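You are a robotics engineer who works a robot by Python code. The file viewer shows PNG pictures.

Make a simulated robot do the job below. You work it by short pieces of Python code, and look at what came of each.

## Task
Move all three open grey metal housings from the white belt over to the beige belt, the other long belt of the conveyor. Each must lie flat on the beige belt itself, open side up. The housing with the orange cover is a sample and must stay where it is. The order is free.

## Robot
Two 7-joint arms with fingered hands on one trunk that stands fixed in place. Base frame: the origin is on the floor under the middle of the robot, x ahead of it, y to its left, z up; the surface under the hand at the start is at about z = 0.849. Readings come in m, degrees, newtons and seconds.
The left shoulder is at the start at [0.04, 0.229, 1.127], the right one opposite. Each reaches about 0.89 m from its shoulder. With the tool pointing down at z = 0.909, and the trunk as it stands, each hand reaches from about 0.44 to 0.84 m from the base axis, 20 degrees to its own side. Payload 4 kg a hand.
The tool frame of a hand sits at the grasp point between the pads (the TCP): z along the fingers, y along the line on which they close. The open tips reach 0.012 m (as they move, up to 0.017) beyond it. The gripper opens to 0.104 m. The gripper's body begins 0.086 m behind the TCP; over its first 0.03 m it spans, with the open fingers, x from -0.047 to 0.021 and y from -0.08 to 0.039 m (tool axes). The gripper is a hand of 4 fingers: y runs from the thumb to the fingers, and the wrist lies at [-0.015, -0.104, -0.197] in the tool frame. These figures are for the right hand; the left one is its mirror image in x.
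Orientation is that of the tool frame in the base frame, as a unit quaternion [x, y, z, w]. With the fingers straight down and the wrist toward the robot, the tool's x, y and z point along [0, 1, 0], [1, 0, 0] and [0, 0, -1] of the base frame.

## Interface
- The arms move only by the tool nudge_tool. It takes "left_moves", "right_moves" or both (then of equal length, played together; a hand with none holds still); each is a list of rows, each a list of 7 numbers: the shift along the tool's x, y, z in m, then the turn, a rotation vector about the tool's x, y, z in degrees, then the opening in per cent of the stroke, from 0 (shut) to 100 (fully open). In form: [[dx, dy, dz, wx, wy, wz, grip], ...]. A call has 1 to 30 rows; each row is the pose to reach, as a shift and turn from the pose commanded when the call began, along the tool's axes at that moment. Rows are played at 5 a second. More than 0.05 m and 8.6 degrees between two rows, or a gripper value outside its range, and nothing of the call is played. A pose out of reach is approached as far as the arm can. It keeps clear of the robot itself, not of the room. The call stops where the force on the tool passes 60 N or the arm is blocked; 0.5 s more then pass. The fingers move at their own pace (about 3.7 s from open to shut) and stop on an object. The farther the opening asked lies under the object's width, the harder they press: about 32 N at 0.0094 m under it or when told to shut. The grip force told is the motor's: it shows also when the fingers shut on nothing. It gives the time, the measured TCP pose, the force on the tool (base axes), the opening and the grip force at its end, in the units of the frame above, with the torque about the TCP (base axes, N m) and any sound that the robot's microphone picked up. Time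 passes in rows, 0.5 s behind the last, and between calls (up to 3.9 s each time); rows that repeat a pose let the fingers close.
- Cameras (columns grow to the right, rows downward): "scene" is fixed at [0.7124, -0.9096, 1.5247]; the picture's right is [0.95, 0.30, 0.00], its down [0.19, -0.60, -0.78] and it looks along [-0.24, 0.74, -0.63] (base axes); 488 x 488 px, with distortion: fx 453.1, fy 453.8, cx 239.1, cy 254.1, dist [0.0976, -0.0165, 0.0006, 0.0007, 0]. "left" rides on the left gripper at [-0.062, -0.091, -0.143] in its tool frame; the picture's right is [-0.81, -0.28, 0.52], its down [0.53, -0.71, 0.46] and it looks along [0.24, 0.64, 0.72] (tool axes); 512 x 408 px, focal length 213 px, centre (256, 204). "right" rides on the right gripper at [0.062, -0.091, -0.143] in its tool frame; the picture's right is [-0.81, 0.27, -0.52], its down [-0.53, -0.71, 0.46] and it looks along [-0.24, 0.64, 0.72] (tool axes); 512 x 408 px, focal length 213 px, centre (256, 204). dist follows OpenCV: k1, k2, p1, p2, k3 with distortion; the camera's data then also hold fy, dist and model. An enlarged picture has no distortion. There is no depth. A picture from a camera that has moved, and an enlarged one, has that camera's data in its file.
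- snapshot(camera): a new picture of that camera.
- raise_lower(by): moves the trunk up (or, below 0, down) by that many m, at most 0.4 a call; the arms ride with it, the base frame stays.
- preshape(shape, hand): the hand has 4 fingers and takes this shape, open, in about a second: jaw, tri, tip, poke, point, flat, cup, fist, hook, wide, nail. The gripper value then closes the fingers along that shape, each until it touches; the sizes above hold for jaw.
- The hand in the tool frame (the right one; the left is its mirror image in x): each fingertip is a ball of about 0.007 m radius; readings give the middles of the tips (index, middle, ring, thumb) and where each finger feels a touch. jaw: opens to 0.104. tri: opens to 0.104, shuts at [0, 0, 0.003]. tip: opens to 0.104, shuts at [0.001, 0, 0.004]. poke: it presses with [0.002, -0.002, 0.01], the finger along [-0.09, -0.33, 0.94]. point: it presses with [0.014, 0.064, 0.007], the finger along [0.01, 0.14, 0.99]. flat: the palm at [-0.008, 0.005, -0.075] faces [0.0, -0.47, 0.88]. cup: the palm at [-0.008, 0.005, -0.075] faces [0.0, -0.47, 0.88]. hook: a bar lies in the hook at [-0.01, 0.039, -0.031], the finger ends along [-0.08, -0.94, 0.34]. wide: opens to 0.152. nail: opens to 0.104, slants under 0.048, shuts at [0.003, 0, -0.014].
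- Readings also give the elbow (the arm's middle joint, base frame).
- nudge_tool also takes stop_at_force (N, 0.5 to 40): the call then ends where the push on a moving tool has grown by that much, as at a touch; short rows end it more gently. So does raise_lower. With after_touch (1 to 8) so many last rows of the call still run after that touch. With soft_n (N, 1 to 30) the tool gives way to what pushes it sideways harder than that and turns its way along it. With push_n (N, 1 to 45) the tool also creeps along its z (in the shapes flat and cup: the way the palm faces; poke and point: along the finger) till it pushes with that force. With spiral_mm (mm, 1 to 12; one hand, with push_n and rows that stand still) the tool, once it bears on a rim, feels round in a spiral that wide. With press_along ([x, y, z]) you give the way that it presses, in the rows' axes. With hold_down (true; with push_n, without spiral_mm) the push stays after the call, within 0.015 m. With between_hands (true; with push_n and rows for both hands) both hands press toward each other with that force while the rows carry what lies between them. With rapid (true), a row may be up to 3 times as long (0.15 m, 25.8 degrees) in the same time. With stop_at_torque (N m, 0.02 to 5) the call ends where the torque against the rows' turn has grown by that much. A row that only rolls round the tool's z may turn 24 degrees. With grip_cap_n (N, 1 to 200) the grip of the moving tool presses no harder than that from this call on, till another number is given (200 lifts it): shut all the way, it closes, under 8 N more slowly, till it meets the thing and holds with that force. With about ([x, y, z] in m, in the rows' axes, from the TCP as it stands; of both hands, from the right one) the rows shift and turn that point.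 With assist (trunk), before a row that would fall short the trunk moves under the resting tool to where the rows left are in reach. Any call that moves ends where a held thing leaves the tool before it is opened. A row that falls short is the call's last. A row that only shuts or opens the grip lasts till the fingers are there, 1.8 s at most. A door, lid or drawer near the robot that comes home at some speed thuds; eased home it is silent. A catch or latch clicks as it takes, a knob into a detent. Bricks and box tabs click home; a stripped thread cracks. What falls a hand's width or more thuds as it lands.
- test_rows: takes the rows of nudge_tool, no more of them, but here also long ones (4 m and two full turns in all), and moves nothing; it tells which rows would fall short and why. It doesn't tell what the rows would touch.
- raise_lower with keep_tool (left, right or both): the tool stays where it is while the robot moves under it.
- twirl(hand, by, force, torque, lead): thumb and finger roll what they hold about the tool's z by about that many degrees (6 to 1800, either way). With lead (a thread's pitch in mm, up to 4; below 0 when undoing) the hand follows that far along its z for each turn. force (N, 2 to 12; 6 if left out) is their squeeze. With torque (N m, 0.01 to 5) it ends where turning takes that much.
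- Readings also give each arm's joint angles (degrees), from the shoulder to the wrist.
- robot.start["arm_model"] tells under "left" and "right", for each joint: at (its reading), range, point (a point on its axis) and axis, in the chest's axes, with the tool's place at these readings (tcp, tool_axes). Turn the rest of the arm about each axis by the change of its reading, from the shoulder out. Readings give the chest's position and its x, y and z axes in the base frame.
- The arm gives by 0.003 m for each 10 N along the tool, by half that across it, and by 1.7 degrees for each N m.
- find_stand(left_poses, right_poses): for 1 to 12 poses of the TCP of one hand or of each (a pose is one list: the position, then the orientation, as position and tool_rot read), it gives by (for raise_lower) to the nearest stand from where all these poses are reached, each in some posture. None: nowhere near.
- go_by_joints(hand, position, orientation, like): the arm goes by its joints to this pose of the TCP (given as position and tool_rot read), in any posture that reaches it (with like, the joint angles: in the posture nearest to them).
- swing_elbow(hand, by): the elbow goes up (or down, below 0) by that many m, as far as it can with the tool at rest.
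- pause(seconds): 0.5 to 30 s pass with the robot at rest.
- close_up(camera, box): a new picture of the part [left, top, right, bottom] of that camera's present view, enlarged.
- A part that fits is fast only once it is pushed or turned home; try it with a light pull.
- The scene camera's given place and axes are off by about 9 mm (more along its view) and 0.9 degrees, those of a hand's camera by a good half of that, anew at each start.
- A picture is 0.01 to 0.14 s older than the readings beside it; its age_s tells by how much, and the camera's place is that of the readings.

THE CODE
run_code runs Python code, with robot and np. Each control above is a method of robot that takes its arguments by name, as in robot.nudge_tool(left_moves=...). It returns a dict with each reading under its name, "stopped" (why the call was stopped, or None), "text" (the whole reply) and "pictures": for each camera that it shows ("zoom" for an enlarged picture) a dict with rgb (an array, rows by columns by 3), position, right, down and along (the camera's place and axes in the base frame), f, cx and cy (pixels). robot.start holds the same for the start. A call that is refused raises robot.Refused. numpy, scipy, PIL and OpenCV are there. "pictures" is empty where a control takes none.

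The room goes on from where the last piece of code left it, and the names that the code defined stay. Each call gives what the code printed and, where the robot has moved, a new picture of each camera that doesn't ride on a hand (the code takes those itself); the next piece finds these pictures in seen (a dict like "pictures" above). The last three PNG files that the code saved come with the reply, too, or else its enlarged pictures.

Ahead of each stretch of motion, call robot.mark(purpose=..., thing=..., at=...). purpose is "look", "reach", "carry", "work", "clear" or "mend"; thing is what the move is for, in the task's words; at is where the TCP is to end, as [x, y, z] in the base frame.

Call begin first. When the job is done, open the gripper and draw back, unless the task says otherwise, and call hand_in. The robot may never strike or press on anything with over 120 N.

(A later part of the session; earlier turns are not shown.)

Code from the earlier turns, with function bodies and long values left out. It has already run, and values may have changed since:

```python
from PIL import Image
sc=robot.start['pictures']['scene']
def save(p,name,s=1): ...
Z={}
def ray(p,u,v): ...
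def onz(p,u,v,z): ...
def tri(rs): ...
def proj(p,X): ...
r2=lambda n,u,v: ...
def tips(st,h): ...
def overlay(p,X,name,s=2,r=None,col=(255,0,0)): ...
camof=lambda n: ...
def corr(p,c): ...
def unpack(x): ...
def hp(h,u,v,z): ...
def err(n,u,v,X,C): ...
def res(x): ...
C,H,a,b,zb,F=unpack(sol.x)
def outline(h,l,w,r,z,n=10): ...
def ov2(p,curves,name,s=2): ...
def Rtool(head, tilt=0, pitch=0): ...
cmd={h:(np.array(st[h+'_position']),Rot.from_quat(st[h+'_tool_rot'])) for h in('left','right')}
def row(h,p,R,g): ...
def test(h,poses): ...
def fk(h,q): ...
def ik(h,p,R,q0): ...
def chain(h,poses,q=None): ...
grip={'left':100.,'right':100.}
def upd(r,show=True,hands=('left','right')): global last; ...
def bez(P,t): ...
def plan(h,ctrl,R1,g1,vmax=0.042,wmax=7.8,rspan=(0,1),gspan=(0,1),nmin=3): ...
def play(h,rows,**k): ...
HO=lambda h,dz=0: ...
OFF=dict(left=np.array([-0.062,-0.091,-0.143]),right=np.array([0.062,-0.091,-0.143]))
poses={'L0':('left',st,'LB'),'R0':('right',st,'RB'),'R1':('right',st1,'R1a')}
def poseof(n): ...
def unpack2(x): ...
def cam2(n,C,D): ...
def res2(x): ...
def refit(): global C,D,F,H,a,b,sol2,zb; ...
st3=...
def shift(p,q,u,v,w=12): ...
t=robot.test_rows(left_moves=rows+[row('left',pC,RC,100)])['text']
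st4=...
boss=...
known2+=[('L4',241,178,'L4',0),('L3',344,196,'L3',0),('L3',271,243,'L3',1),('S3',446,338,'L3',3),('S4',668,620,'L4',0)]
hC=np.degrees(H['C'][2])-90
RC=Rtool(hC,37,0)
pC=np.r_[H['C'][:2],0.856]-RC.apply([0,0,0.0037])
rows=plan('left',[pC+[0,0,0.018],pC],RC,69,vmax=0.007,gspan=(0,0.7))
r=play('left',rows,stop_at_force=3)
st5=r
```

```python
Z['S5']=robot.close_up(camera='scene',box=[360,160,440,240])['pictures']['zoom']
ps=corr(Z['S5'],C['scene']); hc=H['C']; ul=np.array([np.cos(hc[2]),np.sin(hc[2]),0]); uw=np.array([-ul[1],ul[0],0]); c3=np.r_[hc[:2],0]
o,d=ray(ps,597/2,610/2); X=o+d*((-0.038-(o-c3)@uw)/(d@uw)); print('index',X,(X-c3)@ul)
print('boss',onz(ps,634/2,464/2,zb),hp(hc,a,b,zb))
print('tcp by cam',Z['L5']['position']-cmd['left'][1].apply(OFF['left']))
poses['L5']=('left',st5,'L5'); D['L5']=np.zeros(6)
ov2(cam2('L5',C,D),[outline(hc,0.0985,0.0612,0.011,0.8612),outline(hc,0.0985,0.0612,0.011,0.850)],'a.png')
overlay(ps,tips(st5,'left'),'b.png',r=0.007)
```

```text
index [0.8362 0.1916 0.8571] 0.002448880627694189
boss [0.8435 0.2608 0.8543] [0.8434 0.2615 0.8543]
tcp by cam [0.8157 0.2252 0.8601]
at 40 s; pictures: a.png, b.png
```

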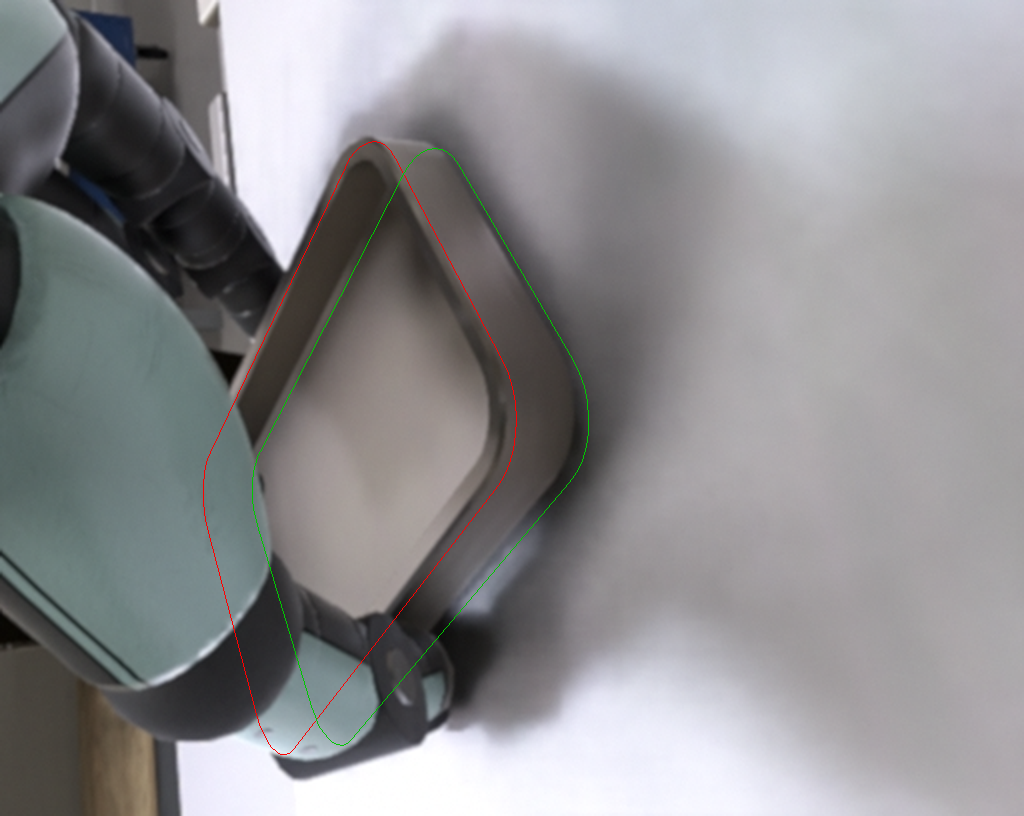

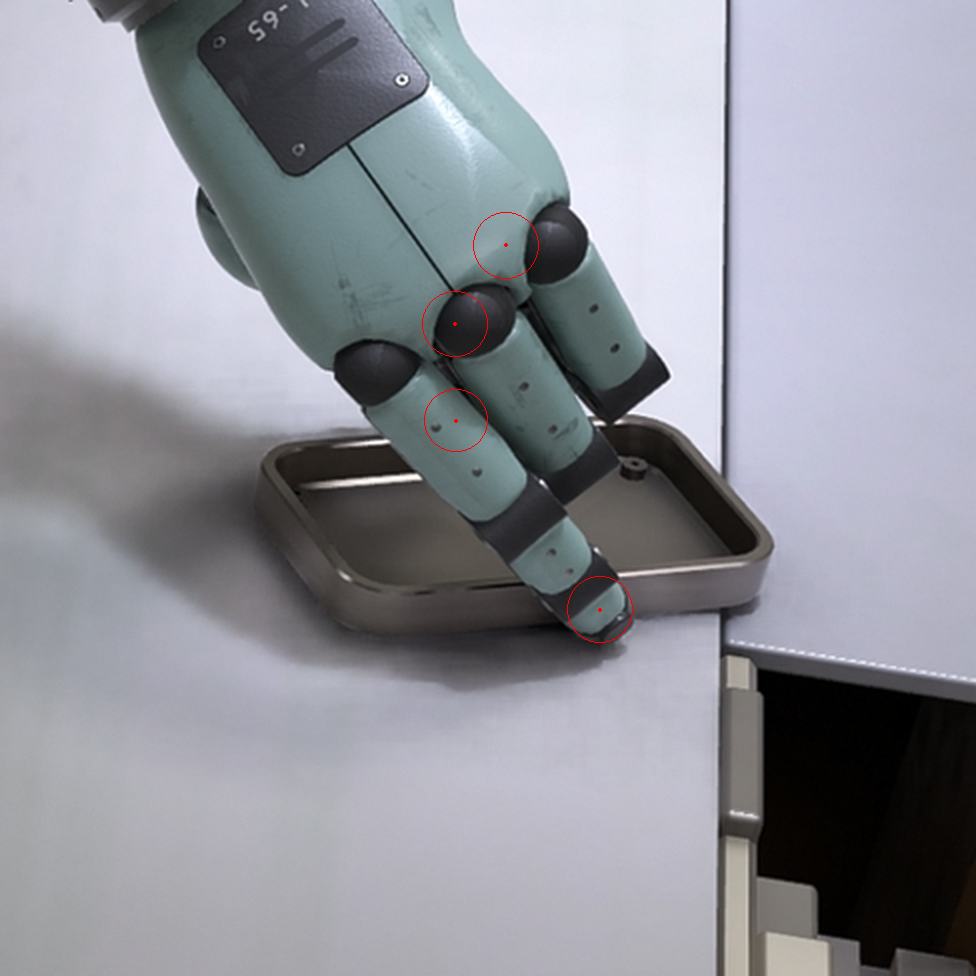

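```python
r=play('left',[[0,0,0,0,0,0,40]]*2,grip_cap_n=10)
G0=robot.close_up(camera='left',box=[200,150,400,310])['pictures']['zoom'];save(G0,'a.png',2)
qC=np.array([0.43,0.155,0.860])
if r['left_width']>0.053 and r['left_finger_force']>7:
    robot.mark(purpose='carry',thing='far open grey metal housing',at=list(map(float,qC)))
    p0=cmd['left'][0]
    r=play('left',plan('left',[p0+[0,0,0.02],p0+[-0.015,0,0.028]],RC,40,vmax=0.008)); print(r['stopped'])
G1=robot.close_up(camera='left',box=[200,150,400,310])['pictures']['zoom'];save(G1,'b.png',2)
save(robot.close_up(camera='scene',box=[355,155,435,235])['pictures']['zoom'],'c.png',2)
```

```text
2 rows
clock: 40.8
left_position: [0.8176, 0.2237, 0.8614]
left_tool_rot: [0.924, 0.214, 0.308, -0.072]
left_wrist_force: [-0.1, -0.3, 2.7]
left_mean force: [-0.28, -0.15, 2.64]
left_torque: [0.07, -0.03, -0.01]
left_width: 0.0578
left_finger_force: 10.3
left_shape: tip
left_fingertips: [[0.0008, 0.0371, 0.0038], [0.008, -0.003, -0.0579], [0.025, -0.0048, -0.0645], [0.0005, -0.036, 0.0024]]
left_touch: [[0.0002, 0.0337, 0.0051], -, -, [0.0004, -0.031, 0.0048]]
left_joint angles: [72.8, 24.5, -65.9, 46.8, 74.8, -40.5, -61.6]
left_elbow: [0.3519, 0.3428, 1.0394]
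left joints allow a turn about the tool's z of: [10.0, -10.0]
trunk travel left (down, up): [-0.332, 0.175]
chest position: [0.0152, -0.0003, 1.1269]
chest axes: [[0.9999, 0.0, -0.0131], [0.0, 1.0, 0.0002], [0.0131, -0.0002, 0.9999]]
6 rows
clock: 42.5
left_position: [0.8016, 0.2248, 0.8874]
left_tool_rot: [0.924, 0.214, 0.309, -0.072]
left_wrist_force: [-0.1, -0.2, -0.7]
left_torque: [0.01, -0.01, -0.01]
left_width: 0.058
left_finger_force: 9.9
left_shape: tip
left_fingertips: [[-0.0003, 0.0366, 0.0035], [0.008, -0.003, -0.0579], [0.0254, -0.0046, -0.0659], [-0.0001, -0.0358, 0.0029]]
left_touch: [[0.0002, 0.0325, 0.0035], -, -, [-0.0001, -0.0303, 0.0029]]
left_joint angles: [73.6, 28.9, -66.4, 56.2, 71.2, -43.5, -54.0]
left_elbow: [0.3464, 0.3707, 1.0494]
left joints allow a turn about the tool's z of: [20.0, -140.0]
trunk travel left (down, up): [-0.332, 0.175]
chest position: [0.0159, -0.0001, 1.1269]
chest axes: [[0.9999, 0.0, -0.0137], [0.0, 1.0, 0.0], [0.0137, 0.0, 0.9999]]
None
at 42 s; pictures: scene, a.png, b.png, c.png
```

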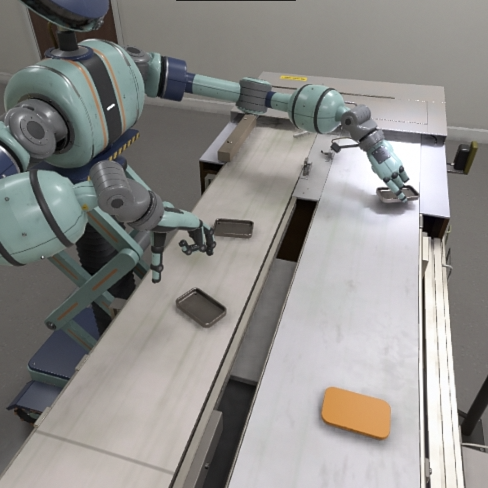

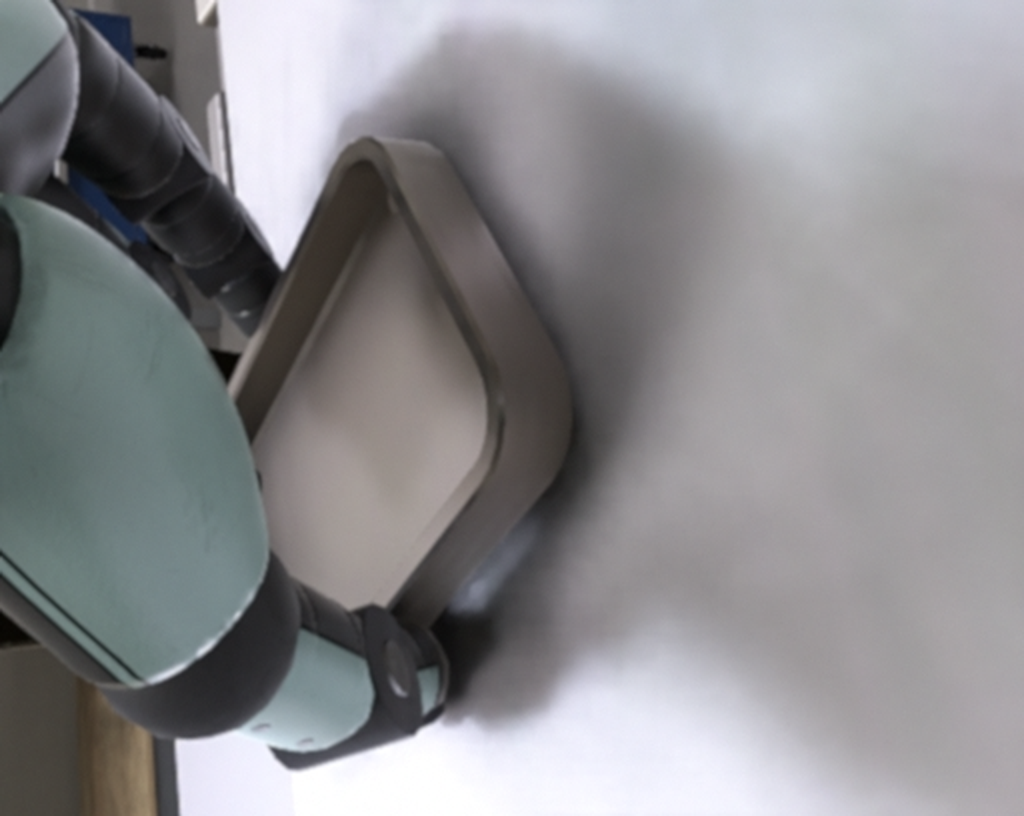

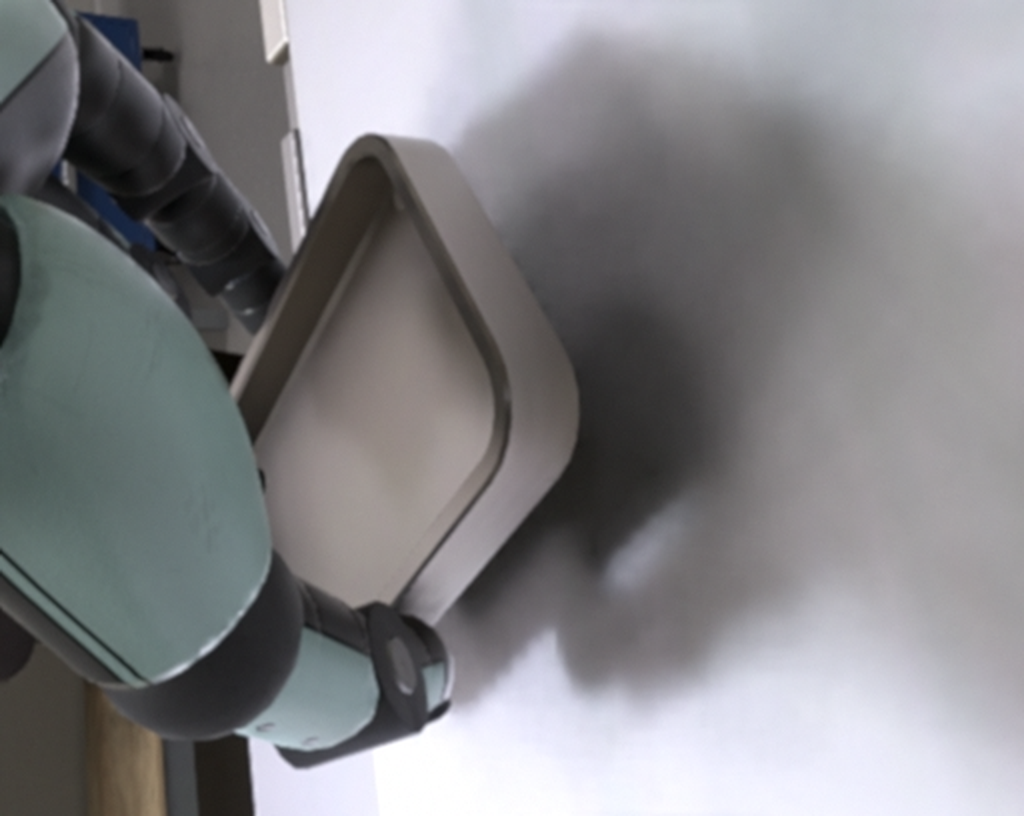

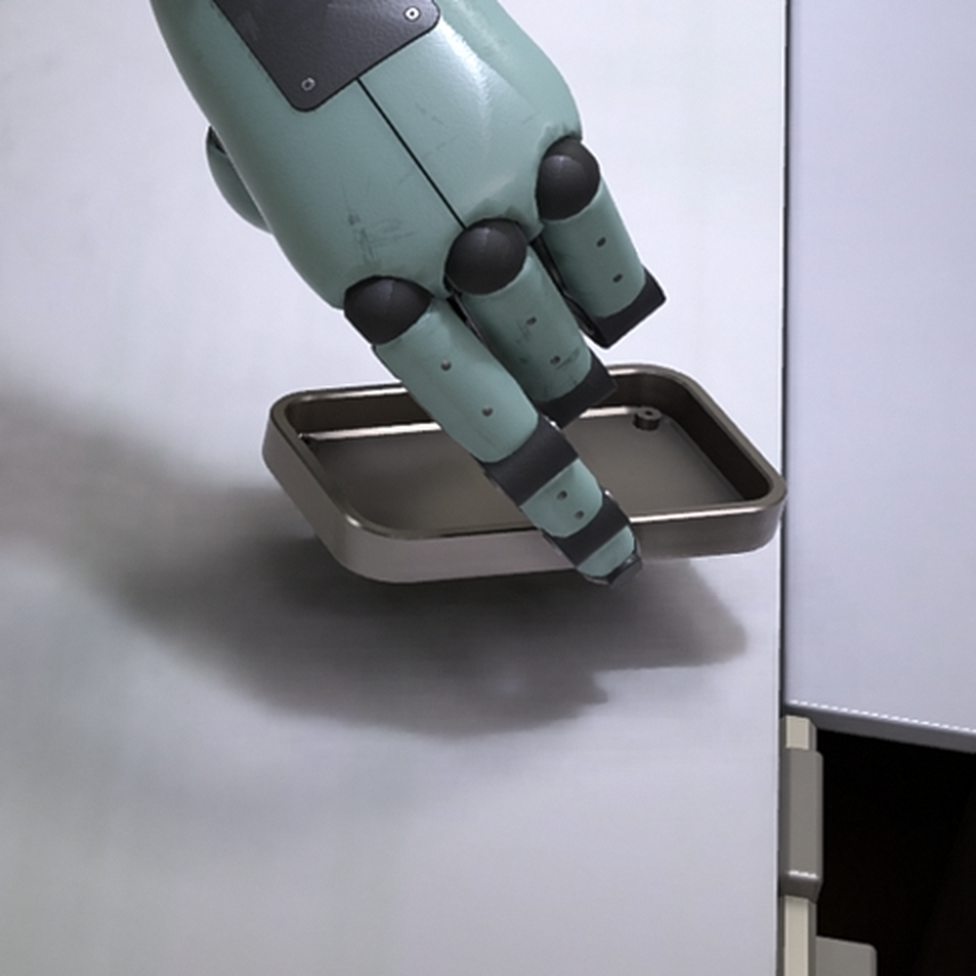

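```python
RC2=Rtool(-95,37,0)
rows=plan('left',[[0.60,0.225,0.892],[0.45,0.205,0.897],[0.43,0.16,0.874]],RC2,40,vmax=0.019,rspan=(0,0.9))
R0=cmd['left'][1]; print(len(rows)); print(np.array([cmd['left'][0]+R0.apply(q[:3]) for q in rows])[::3])
print('cam at place',np.array([0.43,0.16,0.86])+RC2.apply(OFF['left']))
t=robot.test_rows(left_moves=rows+[row('left',[0.43,0.16,0.858],RC2,40),row('left',[0.43,0.18,0.96],RC2,40)])['text'];print(t)
if t.startswith('every row'):
    robot.mark(purpose='carry',thing='far open grey metal housing',at=[0.43,0.16,0.86])
    r=play('left',rows)
    save(robot.close_up(camera='left',box=[200,150,400,310])['pictures']['zoom'],'a.png',2)
    if not r['stopped']:
        p0=cmd['left'][0]
        r=play('left',plan('left',[[p0[0],p0[1],0.857]],RC2,40,vmax=0.003),stop_at_force=2.5); print(r['stopped'])
    save(robot.close_up(camera='left',box=[200,150,400,310])['pictures']['zoom'],'b.png',2)
    save(robot.close_up(camera='scene',box=[215,148,295,228])['pictures']['zoom'],'c.png',2)
```

```text
27
[[0.7998 0.2248 0.8874]
 [0.7745 0.2247 0.888 ]
 [0.7269 0.2239 0.8891]
 [0.672  0.2217 0.8903]
 [0.617  0.2178 0.8911]
 [0.5623 0.2116 0.8912]
 [0.5082 0.2016 0.8898]
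 [0.4594 0.1852 0.8851]
 [0.4332 0.1656 0.8768]]
cam at place [0.3029 0.2625 0.9369]
every row is in reach
left fingertips at the last pose, as now bent (base frame): [[0.43, 0.14, 0.954], [0.403, 0.182, 1.009], [0.411, 0.183, 1.025], [0.435, 0.213, 0.955]]
27 rows
clock: 48.9
left_position: [0.4321, 0.1568, 0.8711]
left_tool_rot: [0.947, -0.04, 0.318, 0.012]
left_wrist_force: [0.4, 0.5, -0.7]
left_torque: [-0.01, 0.01, 0.01]
left_width: 0.058
left_finger_force: 10.0
left_shape: tip
left_fingertips: [[-0.001, 0.0371, 0.0041], [0.008, -0.003, -0.0579], [0.0254, -0.0046, -0.0659], [-0.0001, -0.0358, 0.0029]]
left_touch: [[-0.0009, 0.0317, 0.004], -, -, [0.0003, -0.031, 0.0027]]
left_joint angles: [54.5, 70.6, -69.1, 138.0, 61.0, -39.9, -37.0]
left_elbow: [0.1601, 0.5474, 1.0517]
left joints allow a turn about the tool's z of: [230.0, -50.0]
trunk travel left (down, up): [-0.332, 0.175]
chest position: [0.0154, -0.0001, 1.1269]
chest axes: [[0.9999, 0.0, -0.0133], [0.0, 1.0, 0.0], [0.0133, 0.0, 0.9999]]
6 rows
clock: 50.7
left_position: [0.4313, 0.1571, 0.8608]
left_tool_rot: [0.947, -0.04, 0.318, 0.013]
left_wrist_force: [-0.9, -0.1, -0.5]
left_torque: [-0.05, -0.03, 0.02]
left_width: 0.058
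left_finger_force: 10.1
left_shape: tip
left_fingertips: [[-0.001, 0.0371, 0.0041], [0.008, -0.003, -0.0579], [0.0254, -0.0046, -0.0659], [-0.0001, -0.0358, 0.0029]]
left_touch: [[-0.0009, 0.0316, 0.0039], -, -, [-0.0003, -0.0308, 0.0029]]
left_joint angles: [53.0, 70.3, -69.7, 137.3, 59.3, -38.8, -37.0]
left_elbow: [0.1621, 0.544, 1.0476]
left joints allow a turn about the tool's z of: [220.0, -60.0]
trunk travel left (down, up): [-0.332, 0.175]
chest position: [0.0154, -0.0001, 1.1269]
chest axes: [[0.9999, 0.0, -0.0133], [0.0, 1.0, 0.0], [0.0133, 0.0, 0.9999]]
stopped in row 6 (left hand): the force on the tool changed by as much as was asked; the commanded pose now lies on the row's line, as far along as the tool got
stopped in row 6 (left hand): the force on the tool changed by as much as was asked; the commanded pose now lies on the row's line, as far along as the tool got
at 51 s; pictures: scene, a.png, b.png, c.png
```

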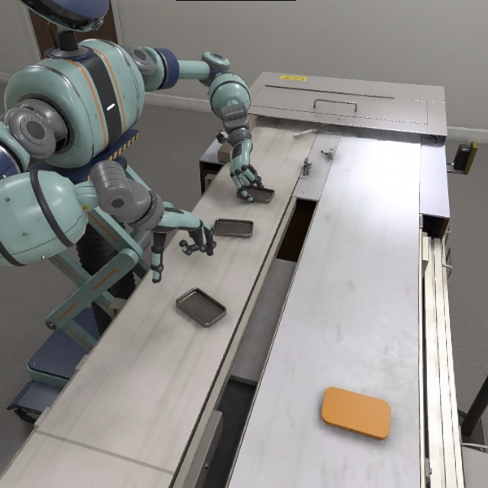

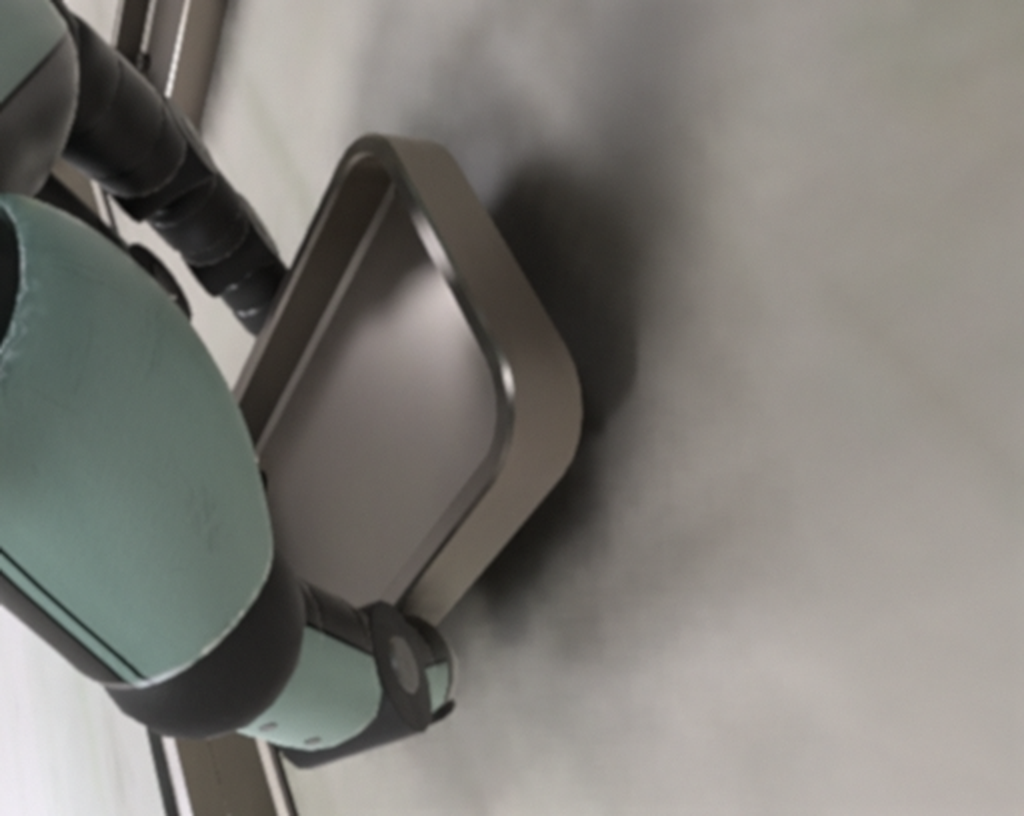

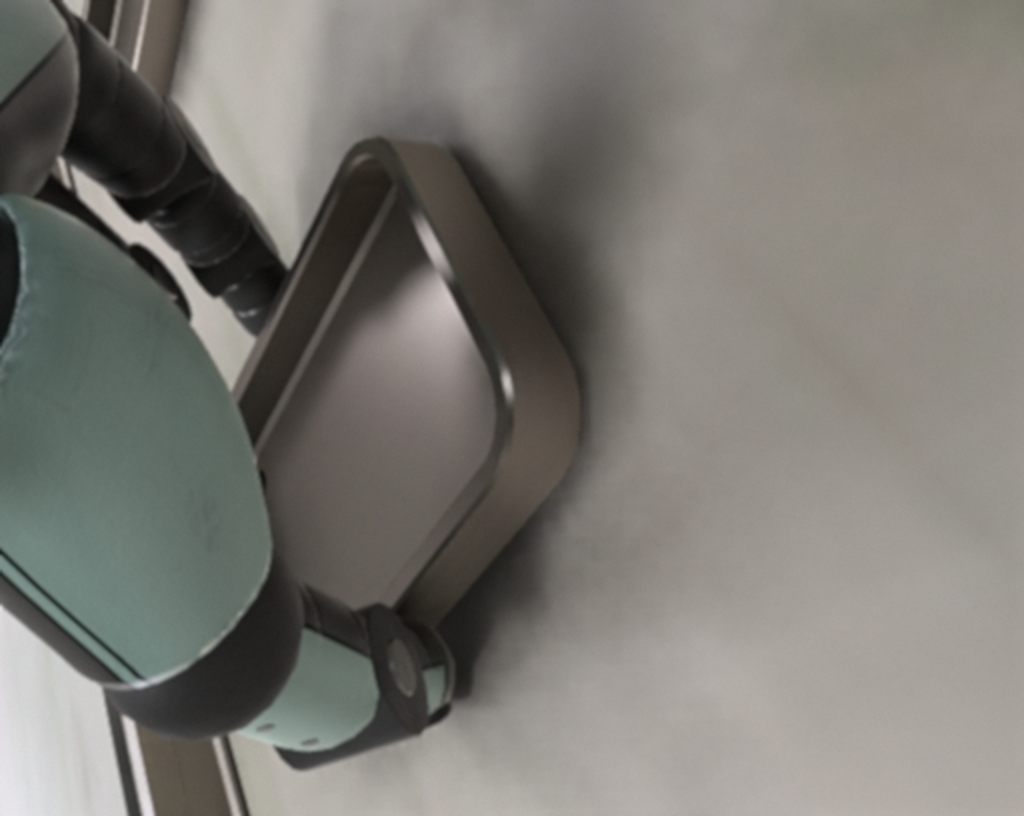

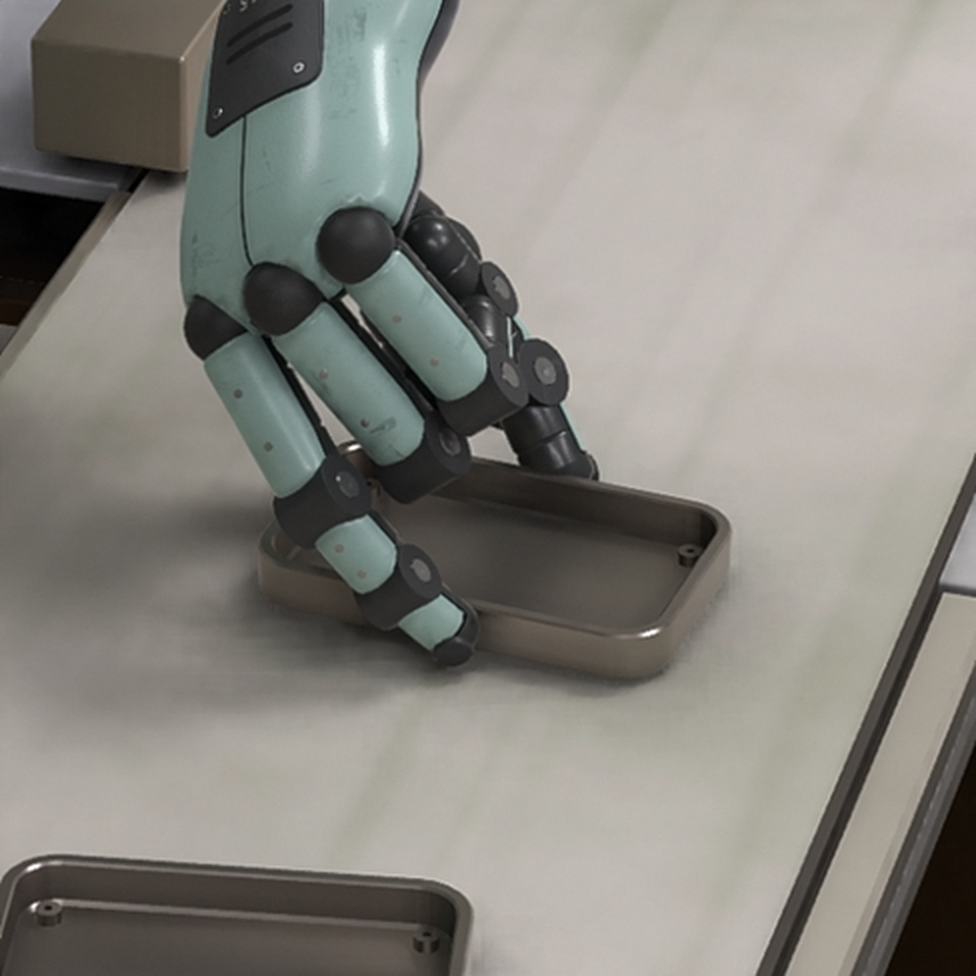

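```python
robot.mark(purpose='clear',thing='far open grey metal housing on the beige belt',at=[0.44,0.21,0.99])
p0=cmd['left'][0]; grip['left']=88
rows=[[0,0,0,0,0,0,88]]+plan('left',[p0+[0,0,0.08],[0.44,0.21,0.99]],Rtool(-95,22,0),100,vmax=0.03,rspan=(0.25,1))
t=robot.test_rows(left_moves=rows)['text'];print(t)
if t.startswith('every row'):
    r=play('left',rows)
save(robot.close_up(camera='scene',box=[195,160,295,260])['pictures']['zoom'],'a.png',2)
save(robot.close_up(camera='scene',box=[150,255,250,355])['pictures']['zoom'],'b.png',2)
n=robot.snapshot(camera='scene')['pictures']['scene']
Image.fromarray(np.hstack([np.uint8(sc['rgb']),np.uint8(n['rgb'])])).resize((1464,732),Image.LANCZOS).save('c.png')
def oc(p):
    im=np.array(p['rgb'],float)[370:460,300:410]; m=(im[...,0]-im[...,2])>70; return np.argwhere(m).mean(0),m.sum()
print(oc(sc),oc(n))
```

```text
every row is in reach
left fingertips at the last pose, as now bent (base frame): [[0.437, 0.173, 0.986], [0.427, 0.215, 1.047], [0.438, 0.215, 1.061], [0.444, 0.246, 0.987]]
8 rows
clock: 53.8
left_position: [0.4369, 0.21, 0.99]
left_tool_rot: [0.98, -0.043, 0.192, 0.009]
left_wrist_force: [0.2, -0.8, 0.6]
left_torque: [0.0, -0.05, -0.03]
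left_width: 0.0901
left_finger_force: 0.1
left_shape: tip
left_fingertips: [[-0.0004, 0.0576, 0.0021], [0.0089, -0.0037, -0.0484], [0.0242, -0.0073, -0.055], [0.0001, -0.0602, 0.0009]]
left_joint angles: [71.7, 72.0, -58.1, 127.2, 104.5, -63.5, -49.6]
left_elbow: [0.1689, 0.5486, 1.1]
left joints allow a turn about the tool's z of: [170.0, -50.0]
trunk travel left (down, up): [-0.332, 0.175]
chest position: [0.0154, -0.0003, 1.1269]
chest axes: [[0.9999, 0.0, -0.0134], [0.0, 1.0, 0.0001], [0.0134, -0.0001, 0.9999]]
(array([42.3333, 56.2331]), np.int64(2493)) (array([42.3095, 56.2298]), np.int64(2494))
at 55 s; pictures: scene, a.png, b.png, c.png
```

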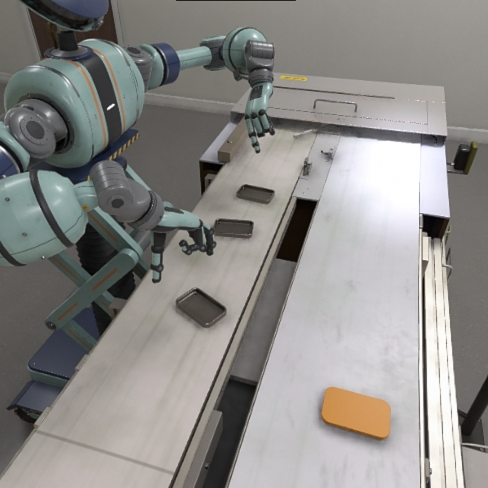

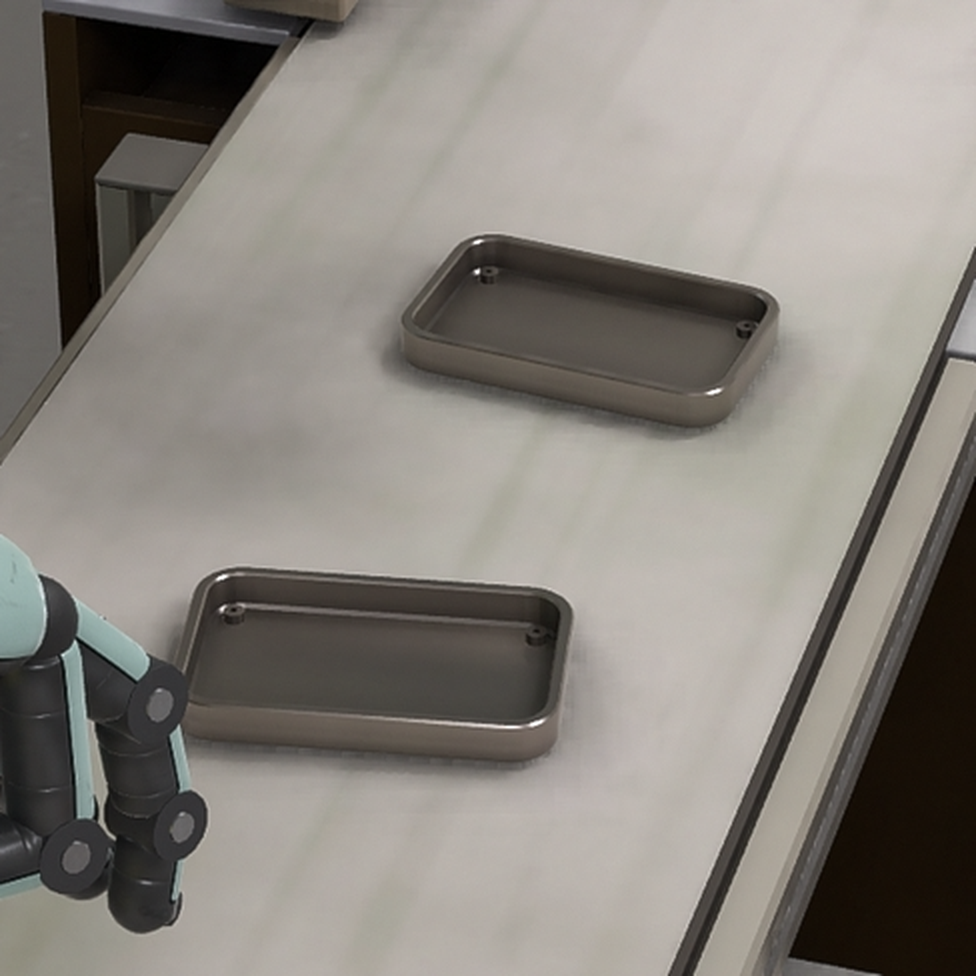

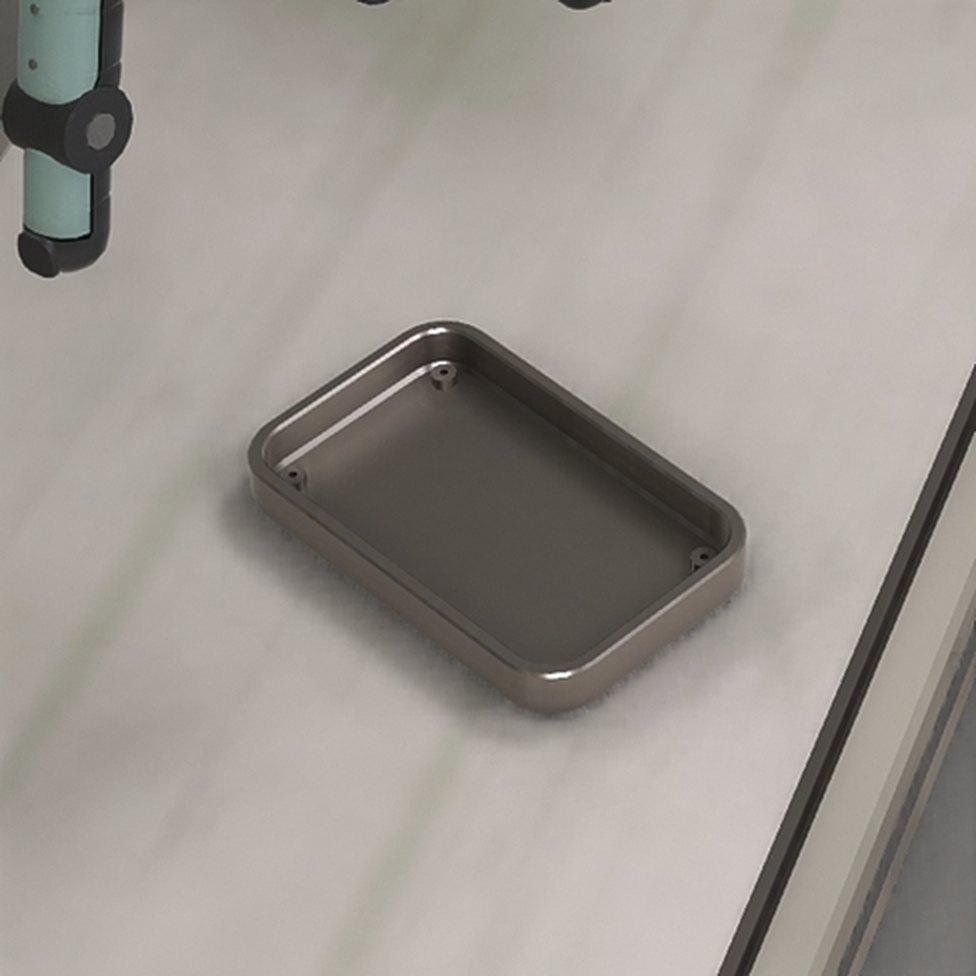

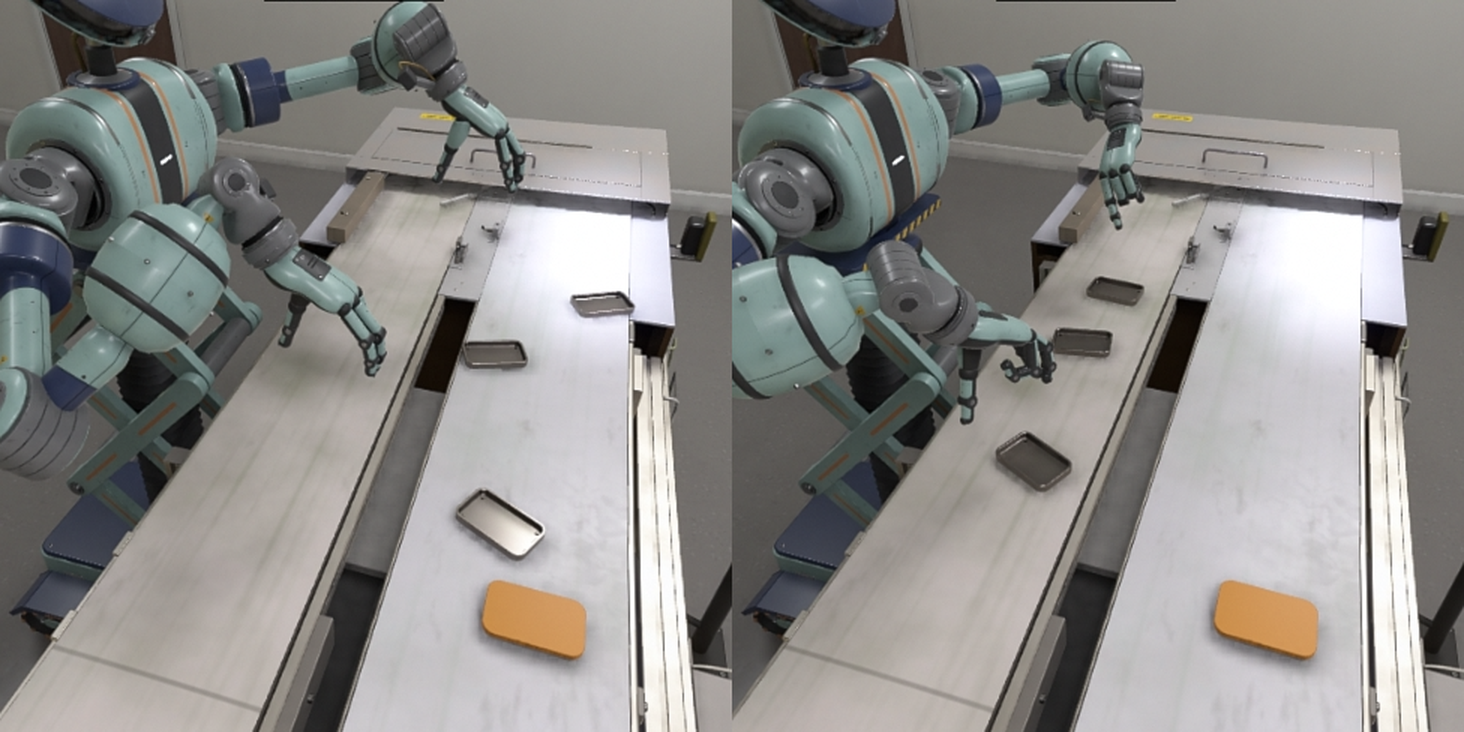

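Request:
hand_in()

```text
Handed in.
```

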